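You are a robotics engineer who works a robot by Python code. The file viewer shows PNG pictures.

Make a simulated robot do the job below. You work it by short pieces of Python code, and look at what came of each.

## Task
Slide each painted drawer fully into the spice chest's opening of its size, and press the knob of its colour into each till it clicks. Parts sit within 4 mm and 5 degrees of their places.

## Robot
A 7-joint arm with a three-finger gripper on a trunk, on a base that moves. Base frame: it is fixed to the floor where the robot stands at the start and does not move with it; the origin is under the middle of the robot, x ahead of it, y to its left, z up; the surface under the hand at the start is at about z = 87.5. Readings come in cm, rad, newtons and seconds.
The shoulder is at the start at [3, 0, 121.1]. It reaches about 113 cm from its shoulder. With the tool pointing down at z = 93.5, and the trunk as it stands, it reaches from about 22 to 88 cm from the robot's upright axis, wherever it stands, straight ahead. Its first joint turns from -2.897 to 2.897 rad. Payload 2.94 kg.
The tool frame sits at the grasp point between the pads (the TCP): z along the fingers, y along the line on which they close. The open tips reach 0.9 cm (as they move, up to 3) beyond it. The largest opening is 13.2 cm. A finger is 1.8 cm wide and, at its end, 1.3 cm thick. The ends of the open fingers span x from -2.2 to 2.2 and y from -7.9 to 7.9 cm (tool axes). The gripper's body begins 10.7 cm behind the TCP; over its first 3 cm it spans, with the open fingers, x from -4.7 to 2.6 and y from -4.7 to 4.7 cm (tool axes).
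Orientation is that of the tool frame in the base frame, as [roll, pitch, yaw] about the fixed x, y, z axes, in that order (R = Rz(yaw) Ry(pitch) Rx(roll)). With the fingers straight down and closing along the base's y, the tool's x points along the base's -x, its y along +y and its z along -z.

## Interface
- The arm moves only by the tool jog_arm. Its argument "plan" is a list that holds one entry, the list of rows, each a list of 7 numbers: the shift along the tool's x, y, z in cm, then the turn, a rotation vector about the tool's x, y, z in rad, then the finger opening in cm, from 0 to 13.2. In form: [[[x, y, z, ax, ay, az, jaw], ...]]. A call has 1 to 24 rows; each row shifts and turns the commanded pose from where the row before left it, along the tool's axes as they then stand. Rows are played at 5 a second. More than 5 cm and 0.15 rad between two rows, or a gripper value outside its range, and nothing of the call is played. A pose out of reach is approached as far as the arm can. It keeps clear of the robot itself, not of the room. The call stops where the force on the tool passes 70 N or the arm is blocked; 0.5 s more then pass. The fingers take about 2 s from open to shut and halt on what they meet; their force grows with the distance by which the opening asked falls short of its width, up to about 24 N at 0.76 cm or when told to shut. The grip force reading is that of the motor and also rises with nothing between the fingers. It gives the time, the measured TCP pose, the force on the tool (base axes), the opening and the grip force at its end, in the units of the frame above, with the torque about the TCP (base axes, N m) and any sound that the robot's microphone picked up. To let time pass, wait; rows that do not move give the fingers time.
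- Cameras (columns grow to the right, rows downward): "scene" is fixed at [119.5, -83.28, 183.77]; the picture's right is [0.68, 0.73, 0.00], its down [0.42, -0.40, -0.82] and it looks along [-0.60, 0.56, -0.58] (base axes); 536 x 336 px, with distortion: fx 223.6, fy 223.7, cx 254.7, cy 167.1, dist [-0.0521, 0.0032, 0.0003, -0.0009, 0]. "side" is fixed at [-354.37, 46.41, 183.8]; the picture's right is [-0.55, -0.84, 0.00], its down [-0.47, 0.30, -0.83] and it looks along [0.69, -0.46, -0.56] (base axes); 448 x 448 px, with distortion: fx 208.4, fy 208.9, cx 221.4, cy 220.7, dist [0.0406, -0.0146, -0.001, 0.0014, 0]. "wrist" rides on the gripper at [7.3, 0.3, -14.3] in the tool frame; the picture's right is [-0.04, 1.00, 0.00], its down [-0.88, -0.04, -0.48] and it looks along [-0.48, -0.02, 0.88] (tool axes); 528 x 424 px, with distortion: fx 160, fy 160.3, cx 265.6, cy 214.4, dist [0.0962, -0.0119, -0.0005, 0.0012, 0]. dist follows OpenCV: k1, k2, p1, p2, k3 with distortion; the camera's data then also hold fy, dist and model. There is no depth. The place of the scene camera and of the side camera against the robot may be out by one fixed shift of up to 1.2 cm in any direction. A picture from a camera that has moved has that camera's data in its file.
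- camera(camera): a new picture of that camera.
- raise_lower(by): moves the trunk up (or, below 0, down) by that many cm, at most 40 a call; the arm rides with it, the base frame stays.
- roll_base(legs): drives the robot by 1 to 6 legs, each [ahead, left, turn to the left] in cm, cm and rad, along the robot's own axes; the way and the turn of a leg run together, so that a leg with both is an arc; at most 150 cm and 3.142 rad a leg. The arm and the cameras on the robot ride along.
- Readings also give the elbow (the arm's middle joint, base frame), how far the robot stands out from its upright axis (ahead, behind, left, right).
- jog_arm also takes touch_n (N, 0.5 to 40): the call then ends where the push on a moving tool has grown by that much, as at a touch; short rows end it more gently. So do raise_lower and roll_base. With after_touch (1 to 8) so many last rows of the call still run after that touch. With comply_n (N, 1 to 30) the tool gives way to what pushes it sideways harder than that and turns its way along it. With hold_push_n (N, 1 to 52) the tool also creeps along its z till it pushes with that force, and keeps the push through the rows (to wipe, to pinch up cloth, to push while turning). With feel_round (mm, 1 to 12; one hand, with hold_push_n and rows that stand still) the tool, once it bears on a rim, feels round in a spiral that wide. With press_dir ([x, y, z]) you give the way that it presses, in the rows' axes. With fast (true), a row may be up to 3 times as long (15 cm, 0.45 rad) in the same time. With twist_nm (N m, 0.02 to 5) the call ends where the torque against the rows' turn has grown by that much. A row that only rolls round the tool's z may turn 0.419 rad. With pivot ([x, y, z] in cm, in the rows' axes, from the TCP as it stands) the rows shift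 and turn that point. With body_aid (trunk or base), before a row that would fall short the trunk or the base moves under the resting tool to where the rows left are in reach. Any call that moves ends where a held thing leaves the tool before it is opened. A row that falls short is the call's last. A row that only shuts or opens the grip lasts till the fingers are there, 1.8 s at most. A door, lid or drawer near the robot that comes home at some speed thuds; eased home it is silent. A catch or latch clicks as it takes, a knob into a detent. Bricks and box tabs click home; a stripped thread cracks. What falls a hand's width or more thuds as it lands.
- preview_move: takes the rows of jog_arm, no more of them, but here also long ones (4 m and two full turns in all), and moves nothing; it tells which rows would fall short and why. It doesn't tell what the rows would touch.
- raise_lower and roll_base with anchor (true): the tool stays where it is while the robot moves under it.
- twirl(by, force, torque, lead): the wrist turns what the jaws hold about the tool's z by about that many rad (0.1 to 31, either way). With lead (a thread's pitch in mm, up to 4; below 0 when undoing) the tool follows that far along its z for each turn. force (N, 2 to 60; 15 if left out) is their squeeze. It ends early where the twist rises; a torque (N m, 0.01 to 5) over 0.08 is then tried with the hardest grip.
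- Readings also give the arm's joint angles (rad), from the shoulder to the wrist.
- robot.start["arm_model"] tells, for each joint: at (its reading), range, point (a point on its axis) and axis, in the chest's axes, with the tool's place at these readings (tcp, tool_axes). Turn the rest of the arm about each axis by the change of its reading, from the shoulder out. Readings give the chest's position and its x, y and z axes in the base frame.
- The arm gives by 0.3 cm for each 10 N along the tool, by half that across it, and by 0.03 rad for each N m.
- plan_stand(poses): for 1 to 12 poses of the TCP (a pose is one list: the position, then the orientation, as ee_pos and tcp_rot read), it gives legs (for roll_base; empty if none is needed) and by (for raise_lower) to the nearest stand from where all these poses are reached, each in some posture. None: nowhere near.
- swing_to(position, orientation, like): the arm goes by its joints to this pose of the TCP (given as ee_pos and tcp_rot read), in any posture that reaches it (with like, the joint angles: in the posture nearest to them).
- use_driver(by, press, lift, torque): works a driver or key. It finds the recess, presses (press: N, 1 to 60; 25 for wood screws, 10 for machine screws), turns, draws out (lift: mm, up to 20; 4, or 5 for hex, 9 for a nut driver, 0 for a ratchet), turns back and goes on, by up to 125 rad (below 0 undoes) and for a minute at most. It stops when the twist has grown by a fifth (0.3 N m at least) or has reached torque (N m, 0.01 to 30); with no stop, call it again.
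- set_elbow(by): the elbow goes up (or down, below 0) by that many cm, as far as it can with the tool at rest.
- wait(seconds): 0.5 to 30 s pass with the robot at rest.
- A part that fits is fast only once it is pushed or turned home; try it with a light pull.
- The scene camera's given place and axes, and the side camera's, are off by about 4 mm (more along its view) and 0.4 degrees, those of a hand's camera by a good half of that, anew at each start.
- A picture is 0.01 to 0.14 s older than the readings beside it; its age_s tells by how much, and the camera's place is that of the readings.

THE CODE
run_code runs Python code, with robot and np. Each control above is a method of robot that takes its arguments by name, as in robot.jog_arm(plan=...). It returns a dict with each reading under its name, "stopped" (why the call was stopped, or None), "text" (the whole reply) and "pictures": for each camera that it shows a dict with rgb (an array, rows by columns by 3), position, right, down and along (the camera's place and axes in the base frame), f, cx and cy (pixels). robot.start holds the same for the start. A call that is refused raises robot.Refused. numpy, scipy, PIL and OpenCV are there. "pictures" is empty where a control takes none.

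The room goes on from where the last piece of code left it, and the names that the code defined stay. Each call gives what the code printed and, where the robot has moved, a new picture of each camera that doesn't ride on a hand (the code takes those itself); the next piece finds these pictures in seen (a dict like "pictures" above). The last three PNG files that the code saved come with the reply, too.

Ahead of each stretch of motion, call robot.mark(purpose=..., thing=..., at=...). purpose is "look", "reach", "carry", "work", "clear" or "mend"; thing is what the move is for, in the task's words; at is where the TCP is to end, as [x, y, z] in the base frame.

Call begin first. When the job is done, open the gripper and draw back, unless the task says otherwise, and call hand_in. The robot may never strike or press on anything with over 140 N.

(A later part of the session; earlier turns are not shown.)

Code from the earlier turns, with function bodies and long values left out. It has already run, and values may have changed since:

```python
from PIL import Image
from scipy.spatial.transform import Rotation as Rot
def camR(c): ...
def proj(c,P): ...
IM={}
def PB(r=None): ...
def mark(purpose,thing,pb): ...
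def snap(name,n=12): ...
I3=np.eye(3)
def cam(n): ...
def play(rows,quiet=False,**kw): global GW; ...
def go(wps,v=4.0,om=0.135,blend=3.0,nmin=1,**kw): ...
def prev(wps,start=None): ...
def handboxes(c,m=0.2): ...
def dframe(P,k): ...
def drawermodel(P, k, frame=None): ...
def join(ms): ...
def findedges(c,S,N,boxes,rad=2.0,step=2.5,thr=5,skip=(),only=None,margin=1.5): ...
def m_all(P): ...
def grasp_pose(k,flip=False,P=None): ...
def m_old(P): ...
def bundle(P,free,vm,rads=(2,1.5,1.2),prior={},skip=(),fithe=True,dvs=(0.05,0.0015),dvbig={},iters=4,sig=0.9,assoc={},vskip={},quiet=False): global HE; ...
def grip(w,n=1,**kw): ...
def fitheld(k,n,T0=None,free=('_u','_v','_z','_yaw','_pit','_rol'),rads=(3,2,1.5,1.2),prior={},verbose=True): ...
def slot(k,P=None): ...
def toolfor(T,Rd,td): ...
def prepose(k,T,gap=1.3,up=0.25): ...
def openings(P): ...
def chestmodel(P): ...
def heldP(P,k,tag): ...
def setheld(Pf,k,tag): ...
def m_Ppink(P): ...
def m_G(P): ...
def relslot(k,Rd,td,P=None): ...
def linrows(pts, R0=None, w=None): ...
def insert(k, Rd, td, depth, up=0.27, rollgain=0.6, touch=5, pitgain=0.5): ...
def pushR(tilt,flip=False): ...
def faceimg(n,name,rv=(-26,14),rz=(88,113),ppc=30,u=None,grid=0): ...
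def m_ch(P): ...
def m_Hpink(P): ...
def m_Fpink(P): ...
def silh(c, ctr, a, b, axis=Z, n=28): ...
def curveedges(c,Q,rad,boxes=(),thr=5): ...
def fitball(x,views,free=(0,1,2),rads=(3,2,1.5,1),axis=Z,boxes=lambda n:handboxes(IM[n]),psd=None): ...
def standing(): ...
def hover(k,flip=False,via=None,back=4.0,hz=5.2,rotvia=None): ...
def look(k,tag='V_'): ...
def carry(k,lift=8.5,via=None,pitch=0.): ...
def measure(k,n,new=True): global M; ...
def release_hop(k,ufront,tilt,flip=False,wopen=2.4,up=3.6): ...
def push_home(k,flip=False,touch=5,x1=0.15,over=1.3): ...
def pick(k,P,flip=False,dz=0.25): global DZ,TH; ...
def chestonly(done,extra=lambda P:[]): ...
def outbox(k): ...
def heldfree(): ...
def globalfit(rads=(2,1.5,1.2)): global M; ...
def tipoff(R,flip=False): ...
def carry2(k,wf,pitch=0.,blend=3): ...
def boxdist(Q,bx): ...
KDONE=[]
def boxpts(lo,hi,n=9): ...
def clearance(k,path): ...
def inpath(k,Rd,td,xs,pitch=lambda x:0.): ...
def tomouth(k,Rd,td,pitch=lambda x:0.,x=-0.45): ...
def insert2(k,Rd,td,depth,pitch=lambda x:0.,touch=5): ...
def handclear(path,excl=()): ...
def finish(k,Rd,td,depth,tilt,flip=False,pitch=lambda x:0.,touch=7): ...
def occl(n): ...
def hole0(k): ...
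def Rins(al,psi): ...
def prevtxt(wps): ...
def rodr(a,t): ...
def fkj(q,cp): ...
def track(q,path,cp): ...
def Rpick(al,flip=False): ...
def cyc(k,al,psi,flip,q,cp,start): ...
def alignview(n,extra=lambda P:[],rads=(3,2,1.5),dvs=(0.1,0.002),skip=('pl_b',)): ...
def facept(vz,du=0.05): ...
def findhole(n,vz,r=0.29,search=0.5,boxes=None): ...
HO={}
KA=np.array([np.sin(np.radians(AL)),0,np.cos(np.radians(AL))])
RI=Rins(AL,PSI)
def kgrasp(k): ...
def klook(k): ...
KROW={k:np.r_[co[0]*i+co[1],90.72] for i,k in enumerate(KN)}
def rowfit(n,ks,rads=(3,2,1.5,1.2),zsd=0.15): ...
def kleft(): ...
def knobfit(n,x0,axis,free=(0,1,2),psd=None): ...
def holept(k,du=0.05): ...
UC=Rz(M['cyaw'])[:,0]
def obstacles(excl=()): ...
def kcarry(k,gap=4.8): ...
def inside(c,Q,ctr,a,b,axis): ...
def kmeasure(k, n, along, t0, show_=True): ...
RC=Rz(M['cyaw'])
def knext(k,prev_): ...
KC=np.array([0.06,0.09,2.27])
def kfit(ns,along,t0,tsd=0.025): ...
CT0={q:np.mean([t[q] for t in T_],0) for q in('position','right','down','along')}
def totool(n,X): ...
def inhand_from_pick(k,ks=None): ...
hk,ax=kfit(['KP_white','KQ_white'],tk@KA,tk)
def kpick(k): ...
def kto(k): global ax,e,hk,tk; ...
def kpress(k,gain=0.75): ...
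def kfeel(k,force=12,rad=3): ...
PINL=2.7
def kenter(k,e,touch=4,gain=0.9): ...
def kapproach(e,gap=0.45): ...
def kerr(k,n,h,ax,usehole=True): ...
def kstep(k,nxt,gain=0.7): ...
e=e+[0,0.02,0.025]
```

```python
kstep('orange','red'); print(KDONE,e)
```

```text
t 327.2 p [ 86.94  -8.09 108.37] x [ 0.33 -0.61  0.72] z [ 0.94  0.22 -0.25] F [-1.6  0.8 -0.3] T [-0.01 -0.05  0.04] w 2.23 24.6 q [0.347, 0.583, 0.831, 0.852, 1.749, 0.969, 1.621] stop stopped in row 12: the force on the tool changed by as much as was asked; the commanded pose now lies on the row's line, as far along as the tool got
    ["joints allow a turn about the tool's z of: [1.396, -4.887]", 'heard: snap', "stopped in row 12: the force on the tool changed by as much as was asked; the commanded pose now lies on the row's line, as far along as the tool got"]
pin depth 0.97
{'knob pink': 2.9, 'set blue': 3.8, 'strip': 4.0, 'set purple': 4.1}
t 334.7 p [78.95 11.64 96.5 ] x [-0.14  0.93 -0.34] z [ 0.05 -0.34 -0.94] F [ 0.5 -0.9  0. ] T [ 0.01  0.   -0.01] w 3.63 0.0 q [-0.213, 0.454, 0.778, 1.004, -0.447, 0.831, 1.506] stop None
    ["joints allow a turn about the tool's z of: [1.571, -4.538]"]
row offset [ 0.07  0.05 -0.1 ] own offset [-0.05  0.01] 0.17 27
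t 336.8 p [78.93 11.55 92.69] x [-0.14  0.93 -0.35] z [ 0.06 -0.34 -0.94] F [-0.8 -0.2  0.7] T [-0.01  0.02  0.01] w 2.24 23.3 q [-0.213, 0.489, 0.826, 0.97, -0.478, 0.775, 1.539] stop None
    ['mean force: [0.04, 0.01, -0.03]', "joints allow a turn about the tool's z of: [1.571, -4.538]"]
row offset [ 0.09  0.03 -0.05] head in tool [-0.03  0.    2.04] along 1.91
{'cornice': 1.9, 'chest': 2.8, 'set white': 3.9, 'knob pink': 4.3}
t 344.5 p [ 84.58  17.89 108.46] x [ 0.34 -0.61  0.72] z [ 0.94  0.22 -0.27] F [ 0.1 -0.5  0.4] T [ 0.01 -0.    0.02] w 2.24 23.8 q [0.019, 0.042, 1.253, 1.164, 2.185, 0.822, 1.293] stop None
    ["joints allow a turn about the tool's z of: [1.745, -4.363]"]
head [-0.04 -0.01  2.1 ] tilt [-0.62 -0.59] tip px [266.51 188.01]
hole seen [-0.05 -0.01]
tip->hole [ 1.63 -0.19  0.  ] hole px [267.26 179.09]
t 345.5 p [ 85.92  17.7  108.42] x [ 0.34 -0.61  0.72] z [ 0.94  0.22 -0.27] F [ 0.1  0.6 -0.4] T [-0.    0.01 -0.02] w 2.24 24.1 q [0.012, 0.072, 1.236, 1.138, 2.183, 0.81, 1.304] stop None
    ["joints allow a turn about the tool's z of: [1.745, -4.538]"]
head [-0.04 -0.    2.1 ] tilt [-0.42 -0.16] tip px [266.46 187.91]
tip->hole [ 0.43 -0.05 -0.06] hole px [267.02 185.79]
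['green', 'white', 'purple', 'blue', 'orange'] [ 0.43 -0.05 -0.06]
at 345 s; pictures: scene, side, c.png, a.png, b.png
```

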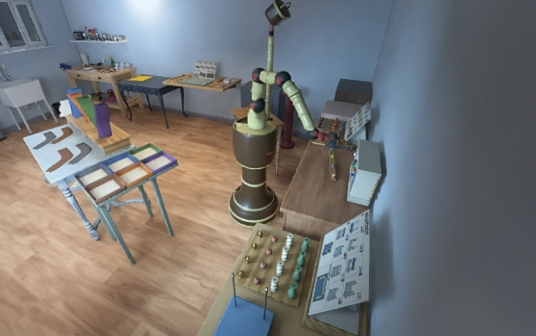

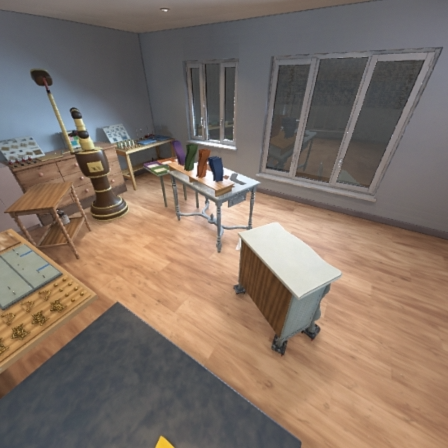

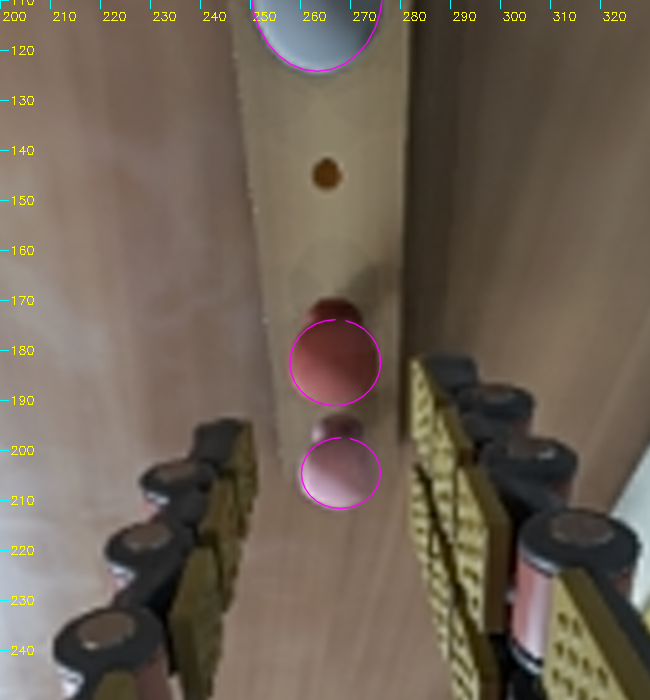

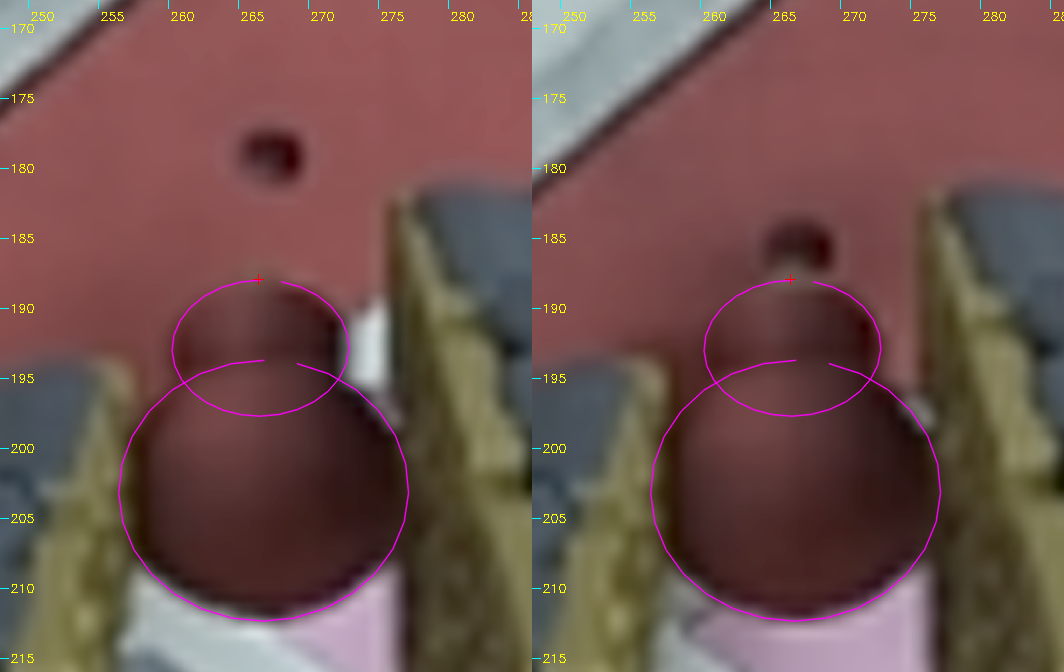

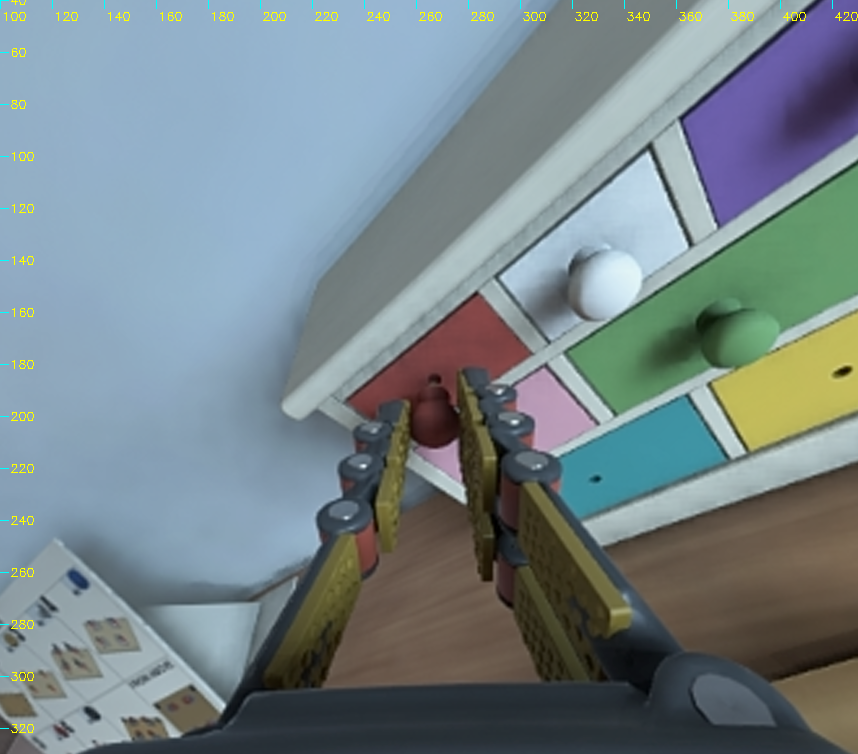

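```python
kstep('red','pink'); print(KDONE,e)
```

```text
t 348.6 p [ 87.26  17.7  108.33] x [ 0.34 -0.61  0.72] z [ 0.94  0.22 -0.27] F [-1.1  0.4 -0.5] T [-0.    0.02  0.04] w 2.24 23.5 q [0.002, 0.112, 1.215, 1.105, 2.182, 0.798, 1.316] stop stopped in row 13: the force on the tool changed by as much as was asked; the commanded pose now lies on the row's line, as far along as the tool got
    ["joints allow a turn about the tool's z of: [1.745, -4.538]", 'heard: snap', "stopped in row 13: the force on the tool changed by as much as was asked; the commanded pose now lies on the row's line, as far along as the tool got"]
pin depth 0.91
{'set white': 3.6, 'strip': 4.0, 'set green': 4.3, 'cornice': 4.5}
t 355.3 p [79.58  7.73 96.63] x [-0.14  0.93 -0.34] z [ 0.05 -0.34 -0.94] F [-0.4  0.1 -0.4] T [ 0.   -0.01 -0.01] w 3.62 0.1 q [-0.159, 0.503, 0.737, 0.972, -0.44, 0.834, 1.442] stop None
    ["joints allow a turn about the tool's z of: [1.571, -4.363]"]
row offset [ 0.24  0.02 -0.06] own offset [-0.08 -0.03] 0.16 25
t 357.4 p [79.61  7.61 92.82] x [-0.15  0.93 -0.35] z [ 0.06 -0.34 -0.94] F [-1.2  0.7 -0.6] T [-0.01 -0.03 -0.03] w 2.28 23.7 q [-0.159, 0.541, 0.777, 0.942, -0.466, 0.78, 1.471] stop None
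    ['mean force: [0.23, 0.15, 0.2]', "joints allow a turn about the tool's z of: [1.571, -4.538]"]
row offset [ 0.18  0.13 -0.01] head in tool [-0.02 -0.02  2.31] along 2.17
{'set red': 1.7, 'chest': 2.8, 'set white': 4.2, 'set green': 5.1}
t 363.5 p [ 84.51  18.07 102.73] x [ 0.34 -0.61  0.72] z [ 0.94  0.21 -0.26] F [ 0.6  0.1 -0.2] T [-0.01 -0.   -0.03] w 2.28 23.8 q [0.017, 0.176, 1.23, 1.159, 2.271, 0.89, 1.175] stop None
    ["joints allow a turn about the tool's z of: [1.92, -4.363]"]
head [0.05 0.   2.26] tilt [-0.49 -0.02] tip px [266.49 186.77]
hole seen [-0.06  0.03]
tip->hole [ 1.43 -0.14 -0.03] hole px [267.2  179.33]
t 364.4 p [ 85.48  17.85 102.74] x [ 0.34 -0.61  0.72] z [ 0.94  0.21 -0.26] F [-0.5  0.8 -0.7] T [0.02 0.01 0.  ] w 2.28 23.9 q [0.012, 0.202, 1.215, 1.136, 2.269, 0.88, 1.183] stop None
    ["joints allow a turn about the tool's z of: [1.92, -4.363]"]
head [0.04 0.   2.25] tilt [-0.59  0.27] tip px [266.54 186.72]
tip->hole [ 0.54 -0.01  0.03] hole px [266.31 183.83]
['green', 'white', 'purple', 'blue', 'orange', 'red'] [ 0.54 -0.01  0.03]
at 364 s; pictures: scene, side, c.png, a.png, b.png
```

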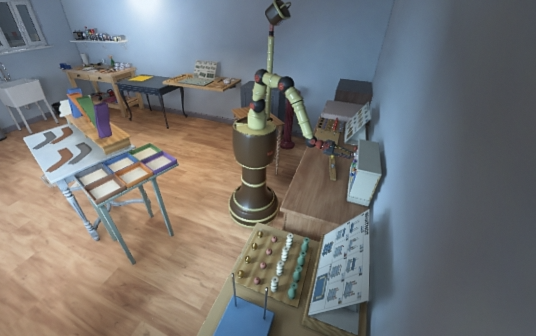

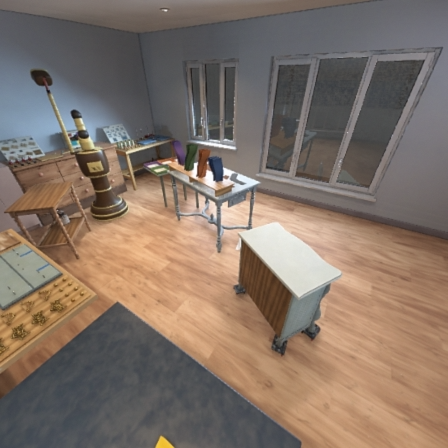

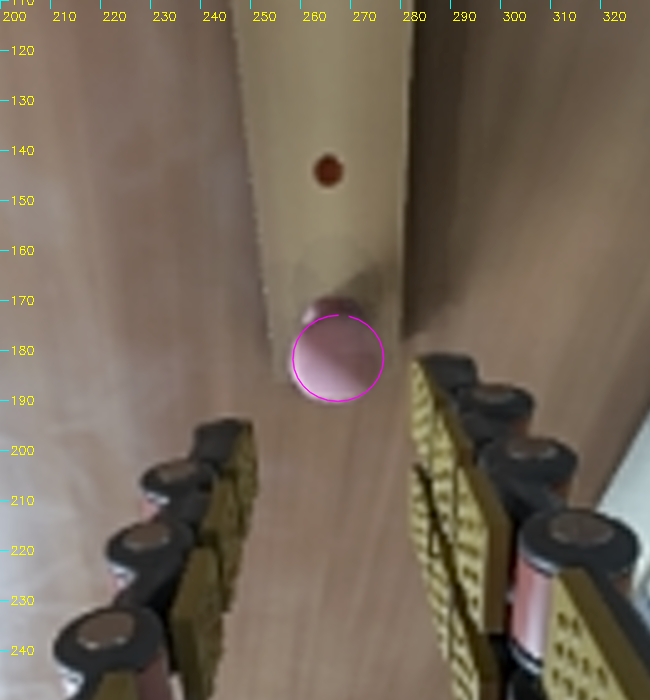

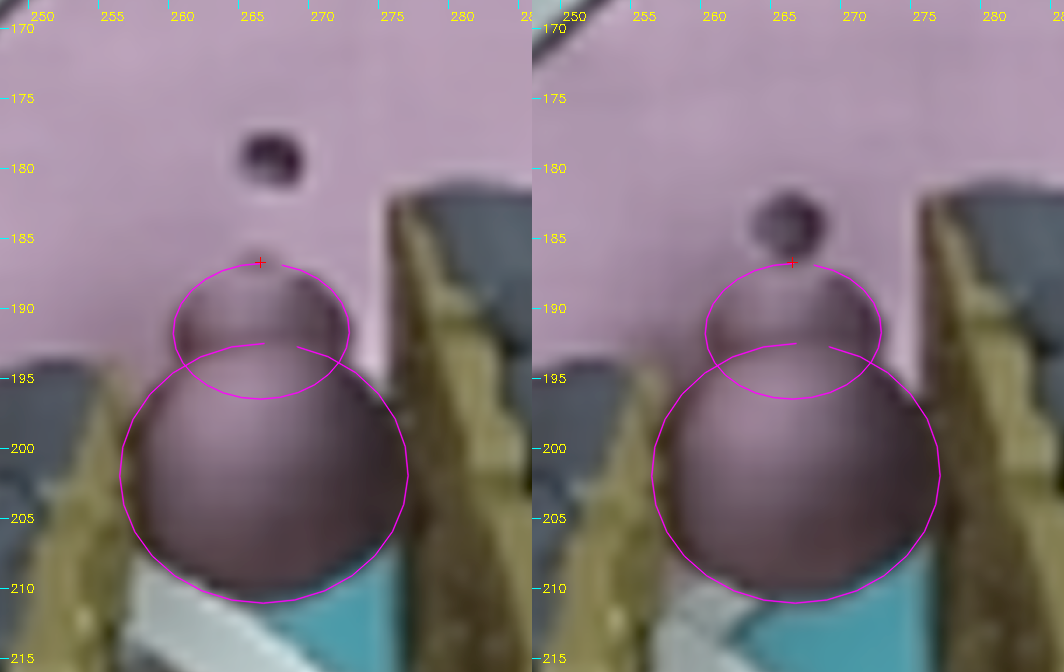

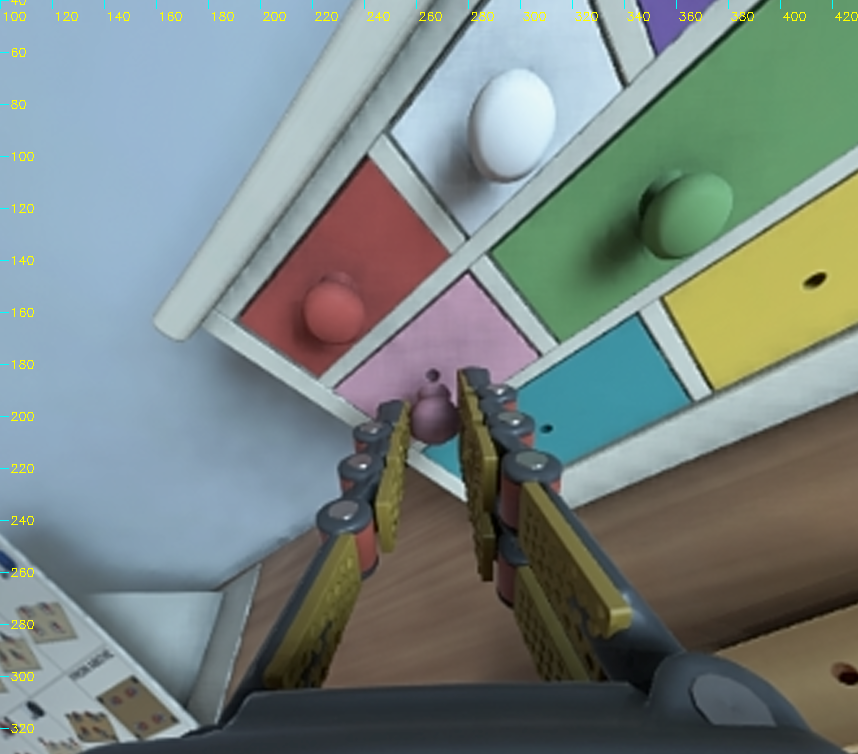

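```python
kstep('pink',None); print(KDONE)
if KDONE[-1]=='pink':
    knext('grey','pink')
    for k in ['grey','yellow','teal']:
        h=holept(k)-1.8*UC-RI@KC
        print(k,h,handclear([(h,RI,3.6),(h-4*UC,RI,3.6)],['knob '+q for q in ['grey','yellow','teal'][:['grey','yellow','teal'].index(k)+1]]))
```

```text
t 367.5 p [ 87.12  17.66 102.67] x [ 0.34 -0.61  0.72] z [ 0.94  0.21 -0.26] F [-0.1  0.4 -0.1] T [ 0.02  0.02 -0.03] w 2.28 24.0 q [0.002, 0.237, 1.192, 1.107, 2.267, 0.862, 1.199] stop stopped in row 13: the force on the tool changed by as much as was asked; the commanded pose now lies on the row's line, as far along as the tool got
    ["joints allow a turn about the tool's z of: [1.92, -4.363]", 'heard: snap', "stopped in row 13: the force on the tool changed by as much as was asked; the commanded pose now lies on the row's line, as far along as the tool got"]
pin depth 1.10
['green', 'white', 'purple', 'blue', 'orange', 'red', 'pink']
{'set red': 3.4, 'strip': 4.0, 'table': 5.4, 'chest': 5.6}
t 374.3 p [77.83 19.48 96.67] x [-0.14  0.93 -0.34] z [ 0.05 -0.34 -0.94] F [0.5 0.1 0.5] T [-0.02 -0.    0.02] w 3.6 0.0 q [-0.325, 0.428, 0.705, 1.166, -0.476, 0.806, 1.656] stop None
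    ["joints allow a turn about the tool's z of: [1.396, -4.712]"]
row offset [ 0.21  0.02 -0.03] own offset [-0.06 -0.03] 0.23 28
grey [86.87 -6.46 95.58] {'chest': 0.4, 'plinth': 1.1, 'set blue': 1.5, 'table': 3.7}
yellow [86.9   4.13 95.58] {'chest': 0.4, 'plinth': 1.1, 'set green': 1.7, 'strip': 3.5}
teal [86.94 15.82 95.58] {'chest': 0.4, 'plinth': 1.1, 'set pink': 1.6, 'strip': 3.1}
at 374 s; pictures: scene, side, a.png
```

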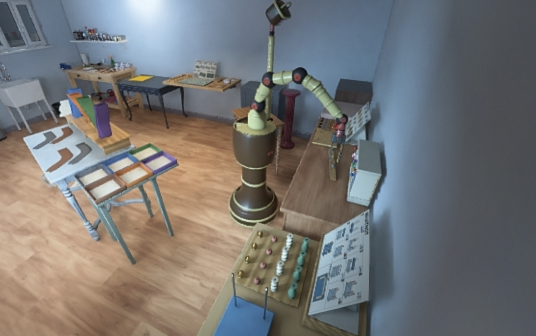

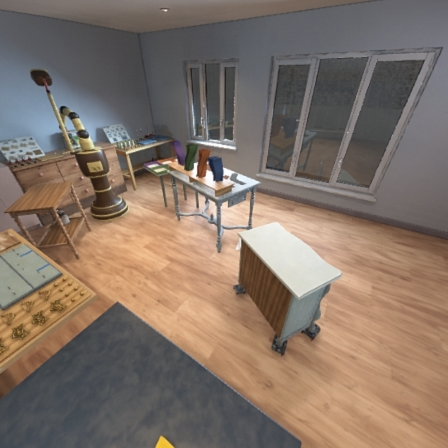

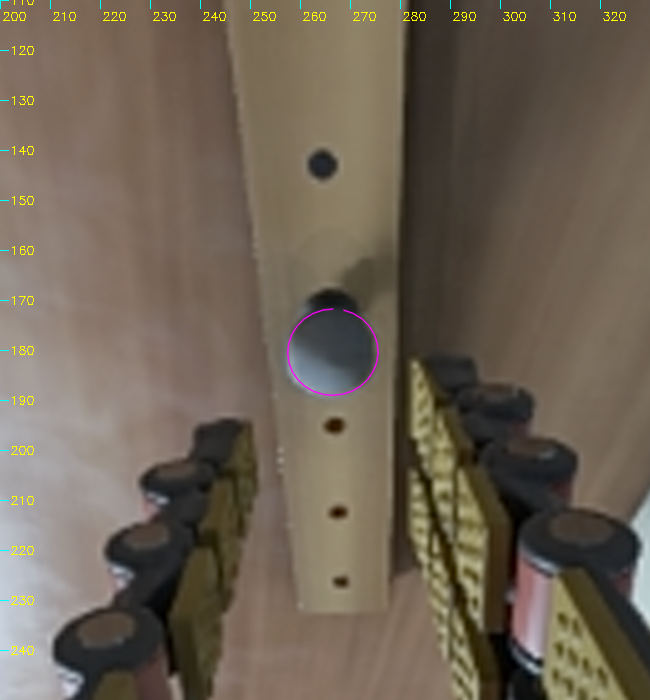

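```python
kto('grey'); print(e)
```

```text
t 376.4 p [77.57 19.59 92.84] x [-0.14  0.93 -0.34] z [ 0.05 -0.34 -0.94] F [0.4 0.5 0.6] T [-0.03  0.01  0.  ] w 2.24 23.2 q [-0.326, 0.476, 0.733, 1.148, -0.504, 0.754, 1.688] stop None
    ['mean force: [-0.25, -0.06, 0.12]', "joints allow a turn about the tool's z of: [1.396, -4.712]"]
row offset [0.05 0.11 0.03] head in tool [-0.12 -0.    2.22] along 2.04
{'chest': 2.8, 'set blue': 3.0, 'plinth': 3.4, 'strip': 4.1}
t 383.6 p [84.57 -6.52 95.22] x [ 0.34 -0.6   0.72] z [ 0.94  0.22 -0.26] F [-0.4 -0.4  0.2] T [-0.02  0.02  0.04] w 2.24 24.4 q [0.354, 0.785, 0.771, 0.927, 1.873, 1.026, 1.374] stop None
    ["joints allow a turn about the tool's z of: [1.571, -4.712]"]
head [-0.11  0.02  2.22] tilt [-1.39  0.44] tip px [266.98 187.95]
hole seen [-0.02 -0.02]
tip->hole [ 1.6  -0.01  0.39] hole px [264.81 178.24]
t 384.6 p [85.73 -6.58 95.65] x [ 0.34 -0.6   0.72] z [ 0.94  0.22 -0.26] F [ 1.  -0.3 -0.7] T [-0.01  0.03  0.  ] w 2.24 23.6 q [0.342, 0.803, 0.752, 0.908, 1.873, 1.014, 1.395] stop None
    ["joints allow a turn about the tool's z of: [1.571, -4.712]"]
head [-0.1   0.02  2.2 ] tilt [-1.61  0.73] tip px [267.05 187.84]
tip->hole [ 0.32 -0.01 -0.01] hole px [267.14 186.21]
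[ 0.32 -0.01 -0.01]
at 385 s; pictures: scene, side, a.png, b.png
```

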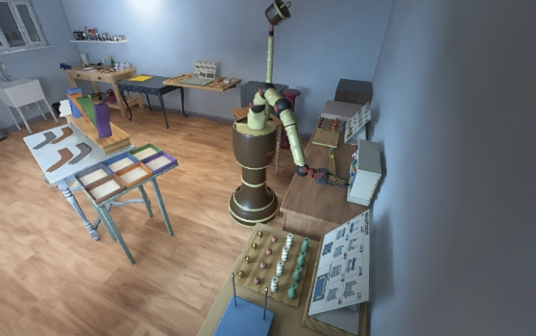

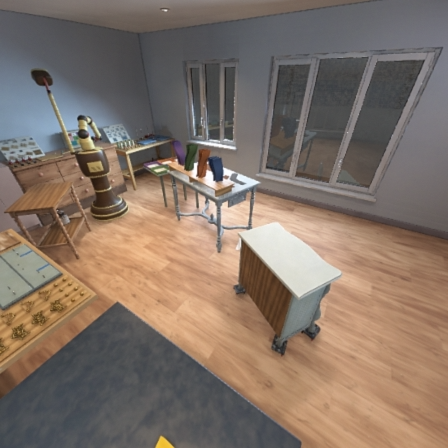

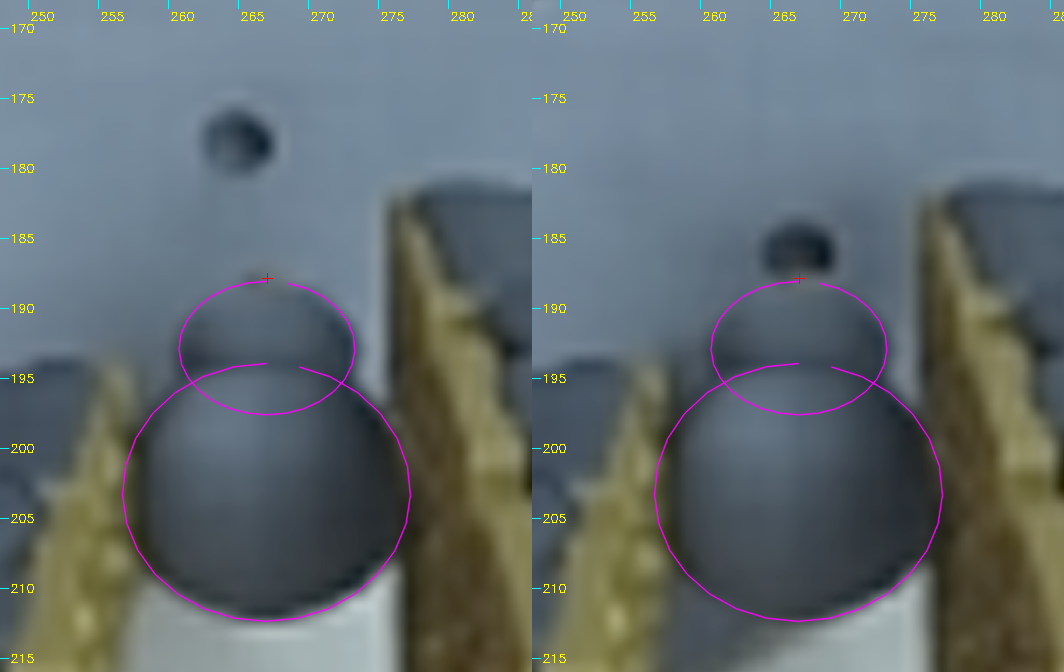

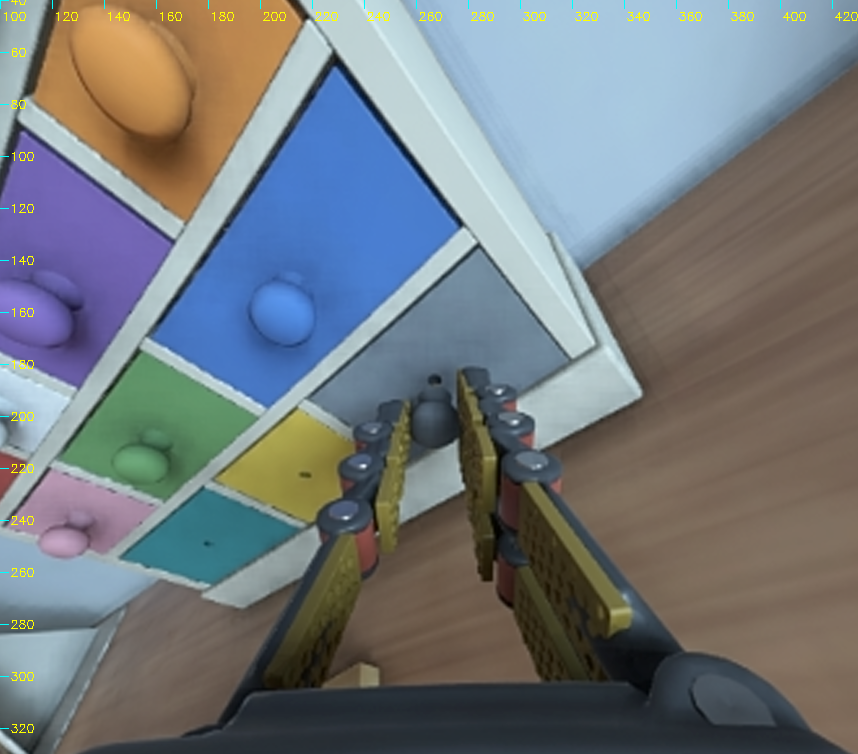

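```python
kstep('grey','yellow'); print(KDONE,e)
```

```text
t 387.9 p [87.15 -6.56 95.72] x [ 0.34 -0.6   0.72] z [ 0.94  0.22 -0.26] F [-2.   0.7 -1. ] T [-0.07 -0.    0.08] w 2.24 23.5 q [0.33, 0.834, 0.728, 0.88, 1.869, 1.002, 1.414] stop stopped in row 13: the force on the tool changed by as much as was asked; the commanded pose now lies on the row's line, as far along as the tool got
    ["joints allow a turn about the tool's z of: [1.571, -4.712]", 'heard: snap', "stopped in row 13: the force on the tool changed by as much as was asked; the commanded pose now lies on the row's line, as far along as the tool got"]
pin depth 1.09
{'set blue': 3.7, 'strip': 4.0, 'table': 4.4, 'chest': 5.6}
t 395.2 p [76.03 31.35 96.45] x [-0.14  0.93 -0.34] z [ 0.05 -0.34 -0.94] F [ 0.1  0.6 -0.7] T [-0.03  0.01 -0.01] w 3.59 0.0 q [-0.51, 0.436, 0.628, 1.292, -0.485, 0.822, 1.852] stop None
    ["joints allow a turn about the tool's z of: [1.222, -4.887]"]
row offset [ 0.33  0.11 -0.09] own offset [-0.1  -0.02] 0.22 28
t 398.3 p [76.25 31.37 92.77] x [-0.14  0.93 -0.34] z [ 0.04 -0.34 -0.94] F [-0.2  0.8 -0.2] T [0.02 0.   0.  ] w 2.23 23.8 q [-0.51, 0.49, 0.646, 1.264, -0.503, 0.784, 1.878] stop None
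    ['mean force: [-0.04, 0.14, -0.09]', "joints allow a turn about the tool's z of: [1.222, -4.887]"]
row offset [-0.02 -0.02 -0.06] head in tool [ 0.03 -0.03  2.38] along 2.25
{'chest': 2.8, 'strip': 3.3, 'set green': 3.3, 'plinth': 3.4}
t 405.1 p [84.57  4.21 95.75] x [ 0.34 -0.6   0.72] z [ 0.94  0.22 -0.26] F [0.1 0.7 0.4] T [-0.04 -0.    0.05] w 2.23 23.5 q [0.227, 0.599, 0.918, 1.086, 2.065, 1.009, 1.208] stop None
    ["joints allow a turn about the tool's z of: [1.92, -4.538]"]
head [ 0.06 -0.02  2.31] tilt [4.26 0.01] tip px [264.61 186.59]
hole seen [0.01 0.03]
tip->hole [ 1.32 -0.28 -0.43] hole px [268.33 180.93]
t 406.0 p [85.25  4.   95.5 ] x [ 0.34 -0.6   0.72] z [ 0.94  0.22 -0.26] F [-0.6  0.1  0. ] T [-0.02 -0.    0.  ] w 2.23 23.6 q [0.223, 0.623, 0.906, 1.065, 2.063, 1.002, 1.216] stop None
    ["joints allow a turn about the tool's z of: [1.745, -4.538]"]
head [ 0.06 -0.02  2.3 ] tilt [4.39 0.49] tip px [264.6  186.48]
tip->hole [ 0.6 -0.  -0.1] hole px [265.11 183.95]
['green', 'white', 'purple', 'blue', 'orange', 'red', 'pink', 'grey'] [ 0.6 -0.  -0.1]
at 406 s; pictures: scene, side, c.png, a.png, b.png
```

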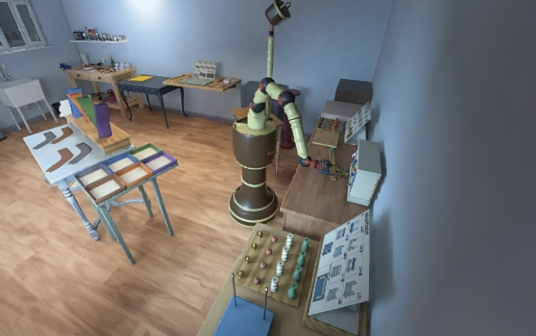

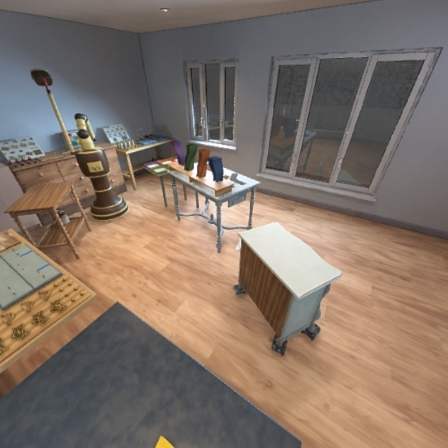

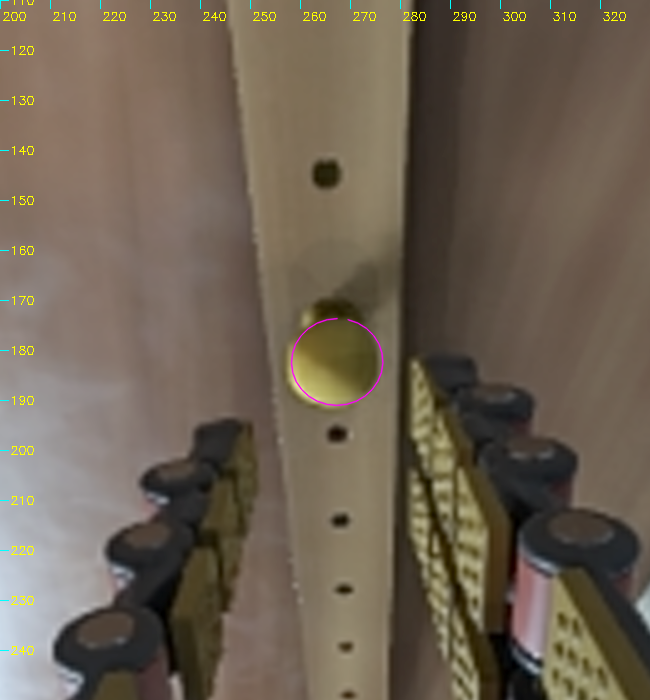

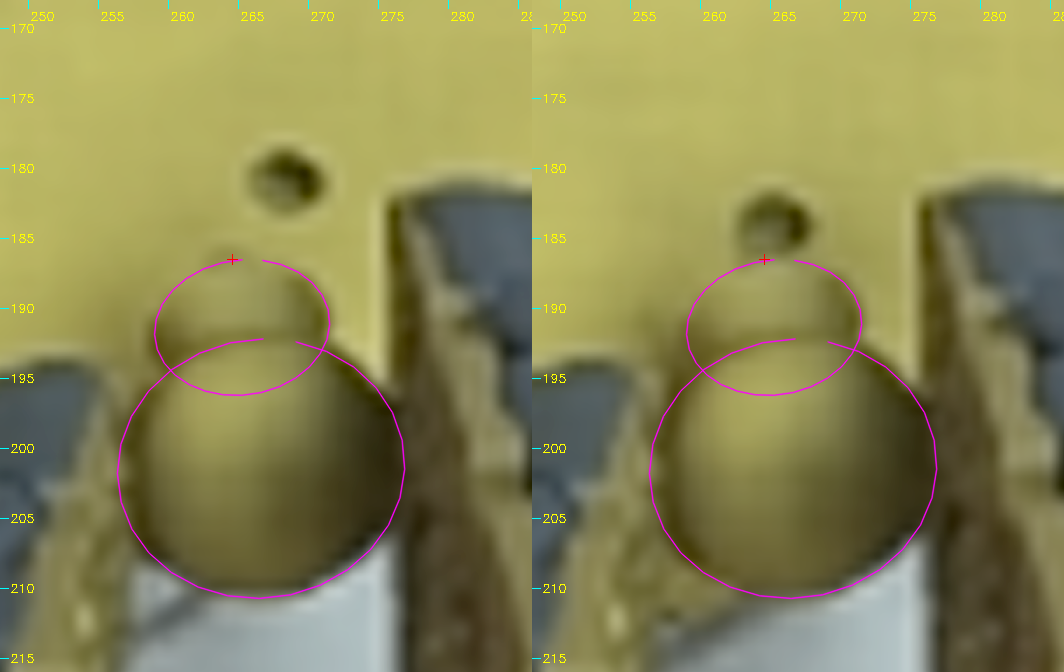

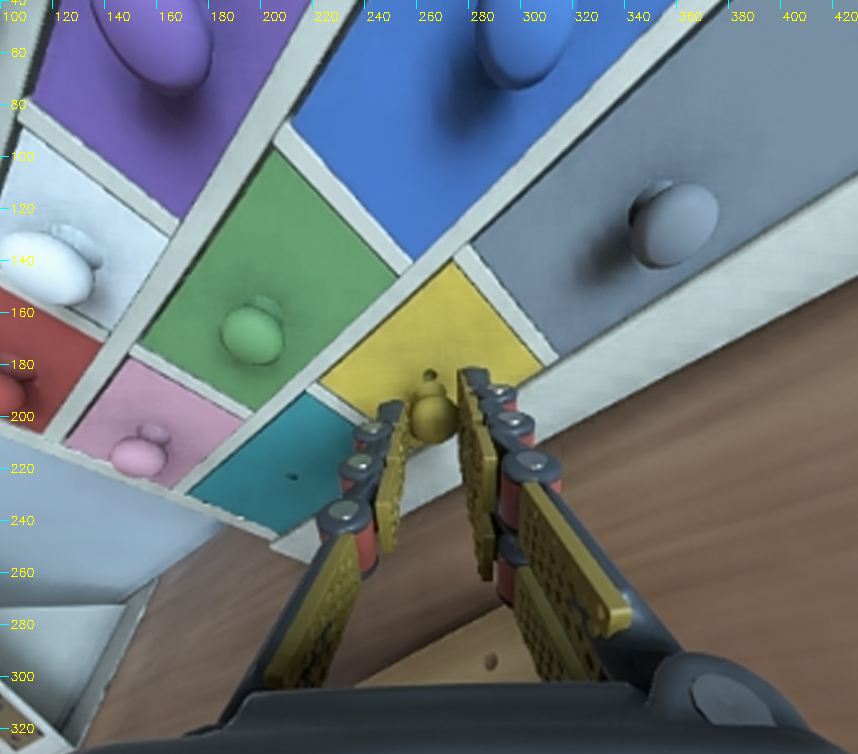

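```python
hk2,ax2=kfit(['KP_yellow','KQ_yellow'],hk@KA,hk,tsd=0.15); e2=kerr('yellow','KQ_yellow',hk2,ax2,False)
p,R=PB(); cc=cam('KQ_yellow'); Rw=camR(cc).T@camR(CT0)
print('axis in chest frame',np.degrees(RC.T@Rw@ax2),'nominal',np.degrees(RC.T@Rw@KA), 'KA',KA)
```

```text
head [ 0.09 -0.01  2.27] tilt [ 4.82 -0.08] tip px [264.51 186.56]
tip->hole [ 0.61 -0.01 -0.11] hole px [265.13 183.98]
axis in chest frame [57.08  3.68  3.28] nominal [57.29  0.2   0.4 ] KA [0.34 0.   0.94]
at 406 s; pictures: a.png
```

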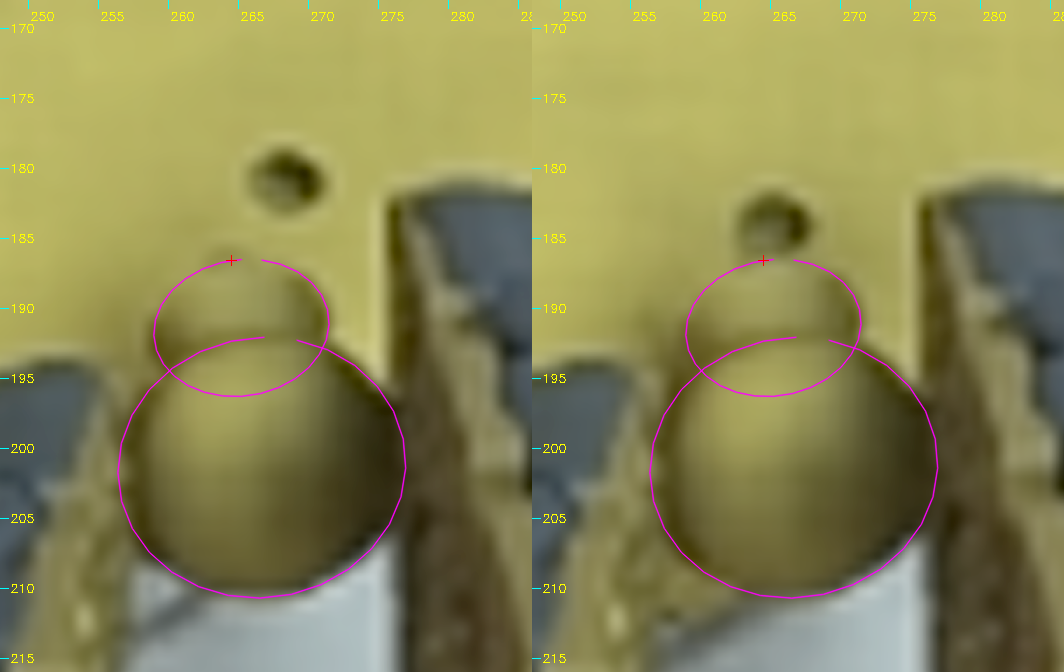

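```python
p,R=PB(); a=R@ax2; tip=p+R@(hk2+PINL*ax2)
rv=np.cross(a,UC); rv=rv/np.linalg.norm(rv)*np.arcsin(np.linalg.norm(rv)); print(np.degrees(rv))
d=RC@(e2*[1,.8,.8]-[0.42,0,0]); pts=[]
for s in (0.3,0.7,1.0):
    Rs=Rot.from_rotvec(rv*s).as_matrix()@R; pts.append((tip+s*d-Rs@(hk2+PINL*ax2),Rs))
print(handclear([(pts[-1][0]+x*UC,pts[-1][1],3.6) for x in (0,1.35)],['knob yellow']))
mark('carry','yellow knob',pts[-1][0]); play(linrows(pts))
snap('KR_yellow'); hk,ax=kfit(['KQ_yellow','KR_yellow'],hk2@KA,hk2,tsd=0.15); e=kerr('yellow','KR_yellow',hk,ax,False)
```

```text
[ 0.01  3.22 -3.78]
{'chest': 0.3, 'plinth': 1.4, 'set green': 1.7, 'table': 3.7}
t 407.1 p [85.62  4.15 95.59] x [ 0.34 -0.63  0.7 ] z [ 0.94  0.16 -0.31] F [-0.2 -0.4 -0.3] T [-0.    0.02  0.03] w 2.23 23.5 q [0.194, 0.572, 0.916, 1.105, 2.131, 0.911, 1.218] stop None
    ["joints allow a turn about the tool's z of: [1.745, -4.538]"]
head [ 0.08 -0.01  2.26] tilt [4.48 0.88] tip px [264.61 186.34]
tip->hole [0.32 0.12 0.04] hole px [263.47 185.08]
at 407 s; pictures: scene, side, a.png
```

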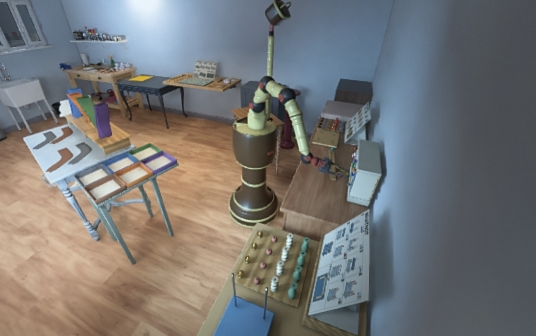

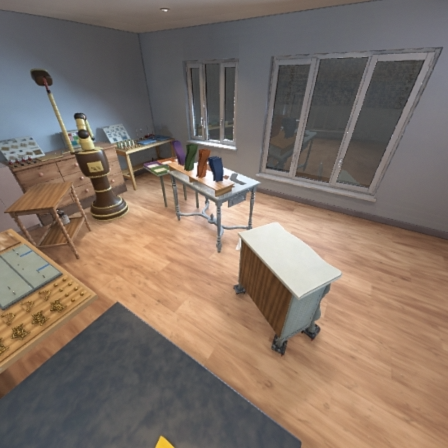

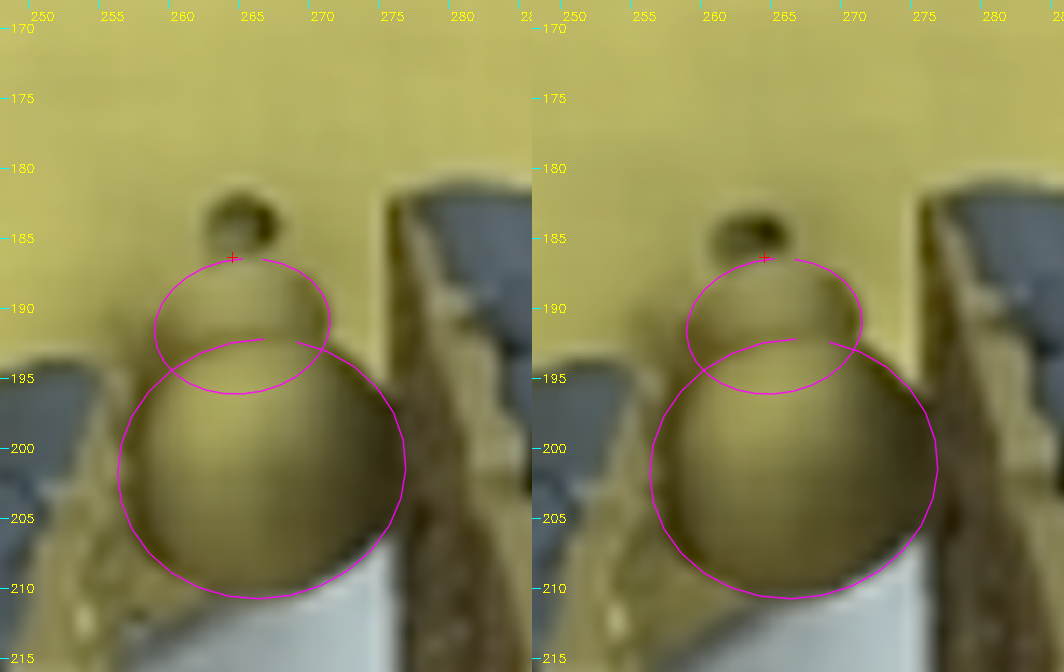

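```python
kstep('yellow',None,gain=0.85); print(KDONE)
if KDONE[-1]=='yellow': knext('teal','yellow')
```

```text
t 410.4 p [86.91  4.49 95.62] x [ 0.34 -0.63  0.7 ] z [ 0.94  0.16 -0.31] F [-2.5  1.3 -0.5] T [ 0.03 -0.01  0.02] w 2.23 24.2 q [0.178, 0.595, 0.897, 1.082, 2.133, 0.894, 1.234] stop stopped in row 13: the force on the tool changed by as much as was asked; the commanded pose now lies on the row's line, as far along as the tool got
    ["joints allow a turn about the tool's z of: [1.745, -4.538]", 'heard: snap', "stopped in row 13: the force on the tool changed by as much as was asked; the commanded pose now lies on the row's line, as far along as the tool got"]
pin depth 0.96
['green', 'white', 'purple', 'blue', 'orange', 'red', 'pink', 'grey', 'yellow']
{'strip': 3.1, 'board': 3.6, 'set green': 4.0, 'table': 4.2}
t 417.4 p [74.05 43.   96.09] x [-0.14  0.93 -0.35] z [ 0.06 -0.34 -0.94] F [-0.1  0.   0.4] T [-0.02 -0.01 -0.03] w 3.6 0.0 q [-0.7, 0.515, 0.473, 1.407, -0.48, 0.843, 2.037] stop None
    ["joints allow a turn about the tool's z of: [0.873, -5.061]"]
row offset [0.18 0.31 0.17] own offset [ 0. -0.] 0.17 28
at 417 s; pictures: scene, side, a.png
```

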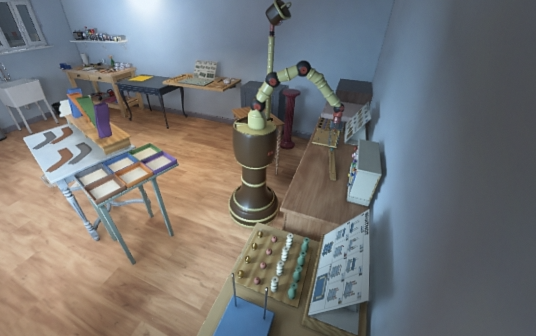

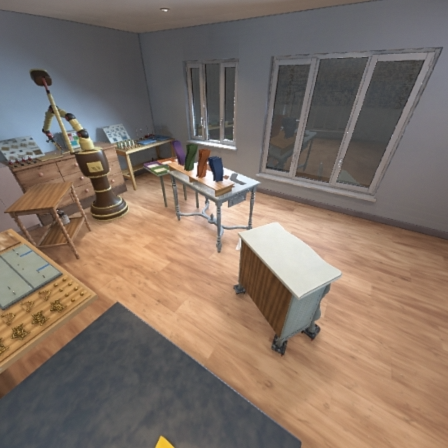

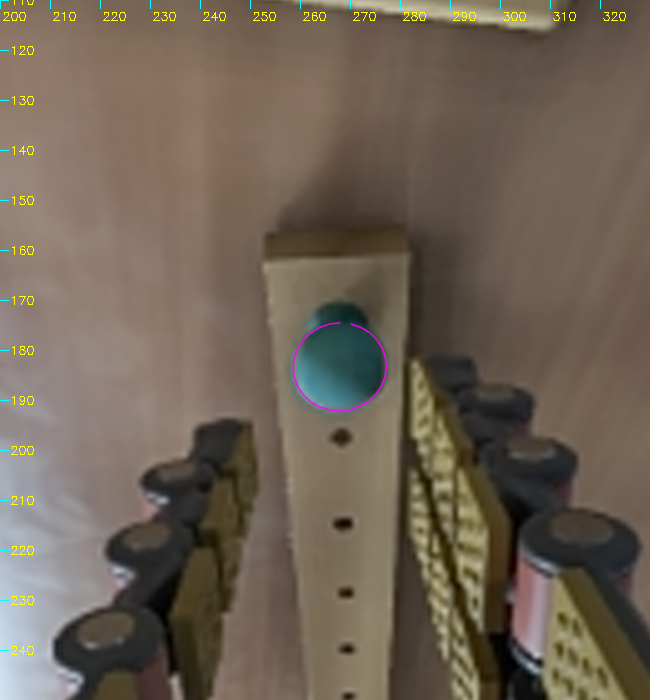

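```python
kto('teal'); print(e)
```

```text
t 420.1 p [73.99 43.25 93.03] x [-0.14  0.93 -0.34] z [ 0.05 -0.34 -0.94] F [ 0.6 -0.2  0.4] T [ 0.05 -0.02  0.01] w 2.23 23.8 q [-0.698, 0.56, 0.489, 1.384, -0.482, 0.813, 2.053] stop None
    ['mean force: [-0.01, -0.03, -0.24]', "joints allow a turn about the tool's z of: [0.873, -5.061]"]
row offset [0. 0. 0.] head in tool [-0.05  0.03  2.43] along 2.27
{'chest': 2.8, 'set pink': 3.1, 'plinth': 3.4, 'strip': 3.4}
t 426.4 p [84.76 15.81 95.46] x [ 0.34 -0.6   0.72] z [ 0.94  0.22 -0.26] F [-0.6 -0.4  0.1] T [ 0.01  0.02 -0.02] w 2.23 23.7 q [0.054, 0.45, 1.044, 1.204, 2.299, 0.99, 1.059] stop None
    ["joints allow a turn about the tool's z of: [1.92, -4.189]"]
head [0.03 0.   2.34] tilt [-5.09 -0.16] tip px [268.11 186.7 ]
hole seen [-0.05  0.04]
tip->hole [1.27 0.02 0.23] hole px [266.56 179.5 ]
t 427.1 p [85.51 15.83 95.74] x [ 0.34 -0.6   0.72] z [ 0.94  0.22 -0.26] F [ 0.9  0.1 -0.6] T [-0.02 -0.01 -0.04] w 2.23 23.7 q [0.047, 0.461, 1.033, 1.194, 2.299, 0.977, 1.07] stop None
    ["joints allow a turn about the tool's z of: [1.92, -4.189]"]
head [ 0.02 -0.01  2.35] tilt [-5.73  0.14] tip px [268.26 186.66]
tip->hole [ 0.58 -0.02  0.03] hole px [268.08 183.54]
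[ 0.58 -0.02  0.03]
at 427 s; pictures: scene, side, a.png, b.png
```

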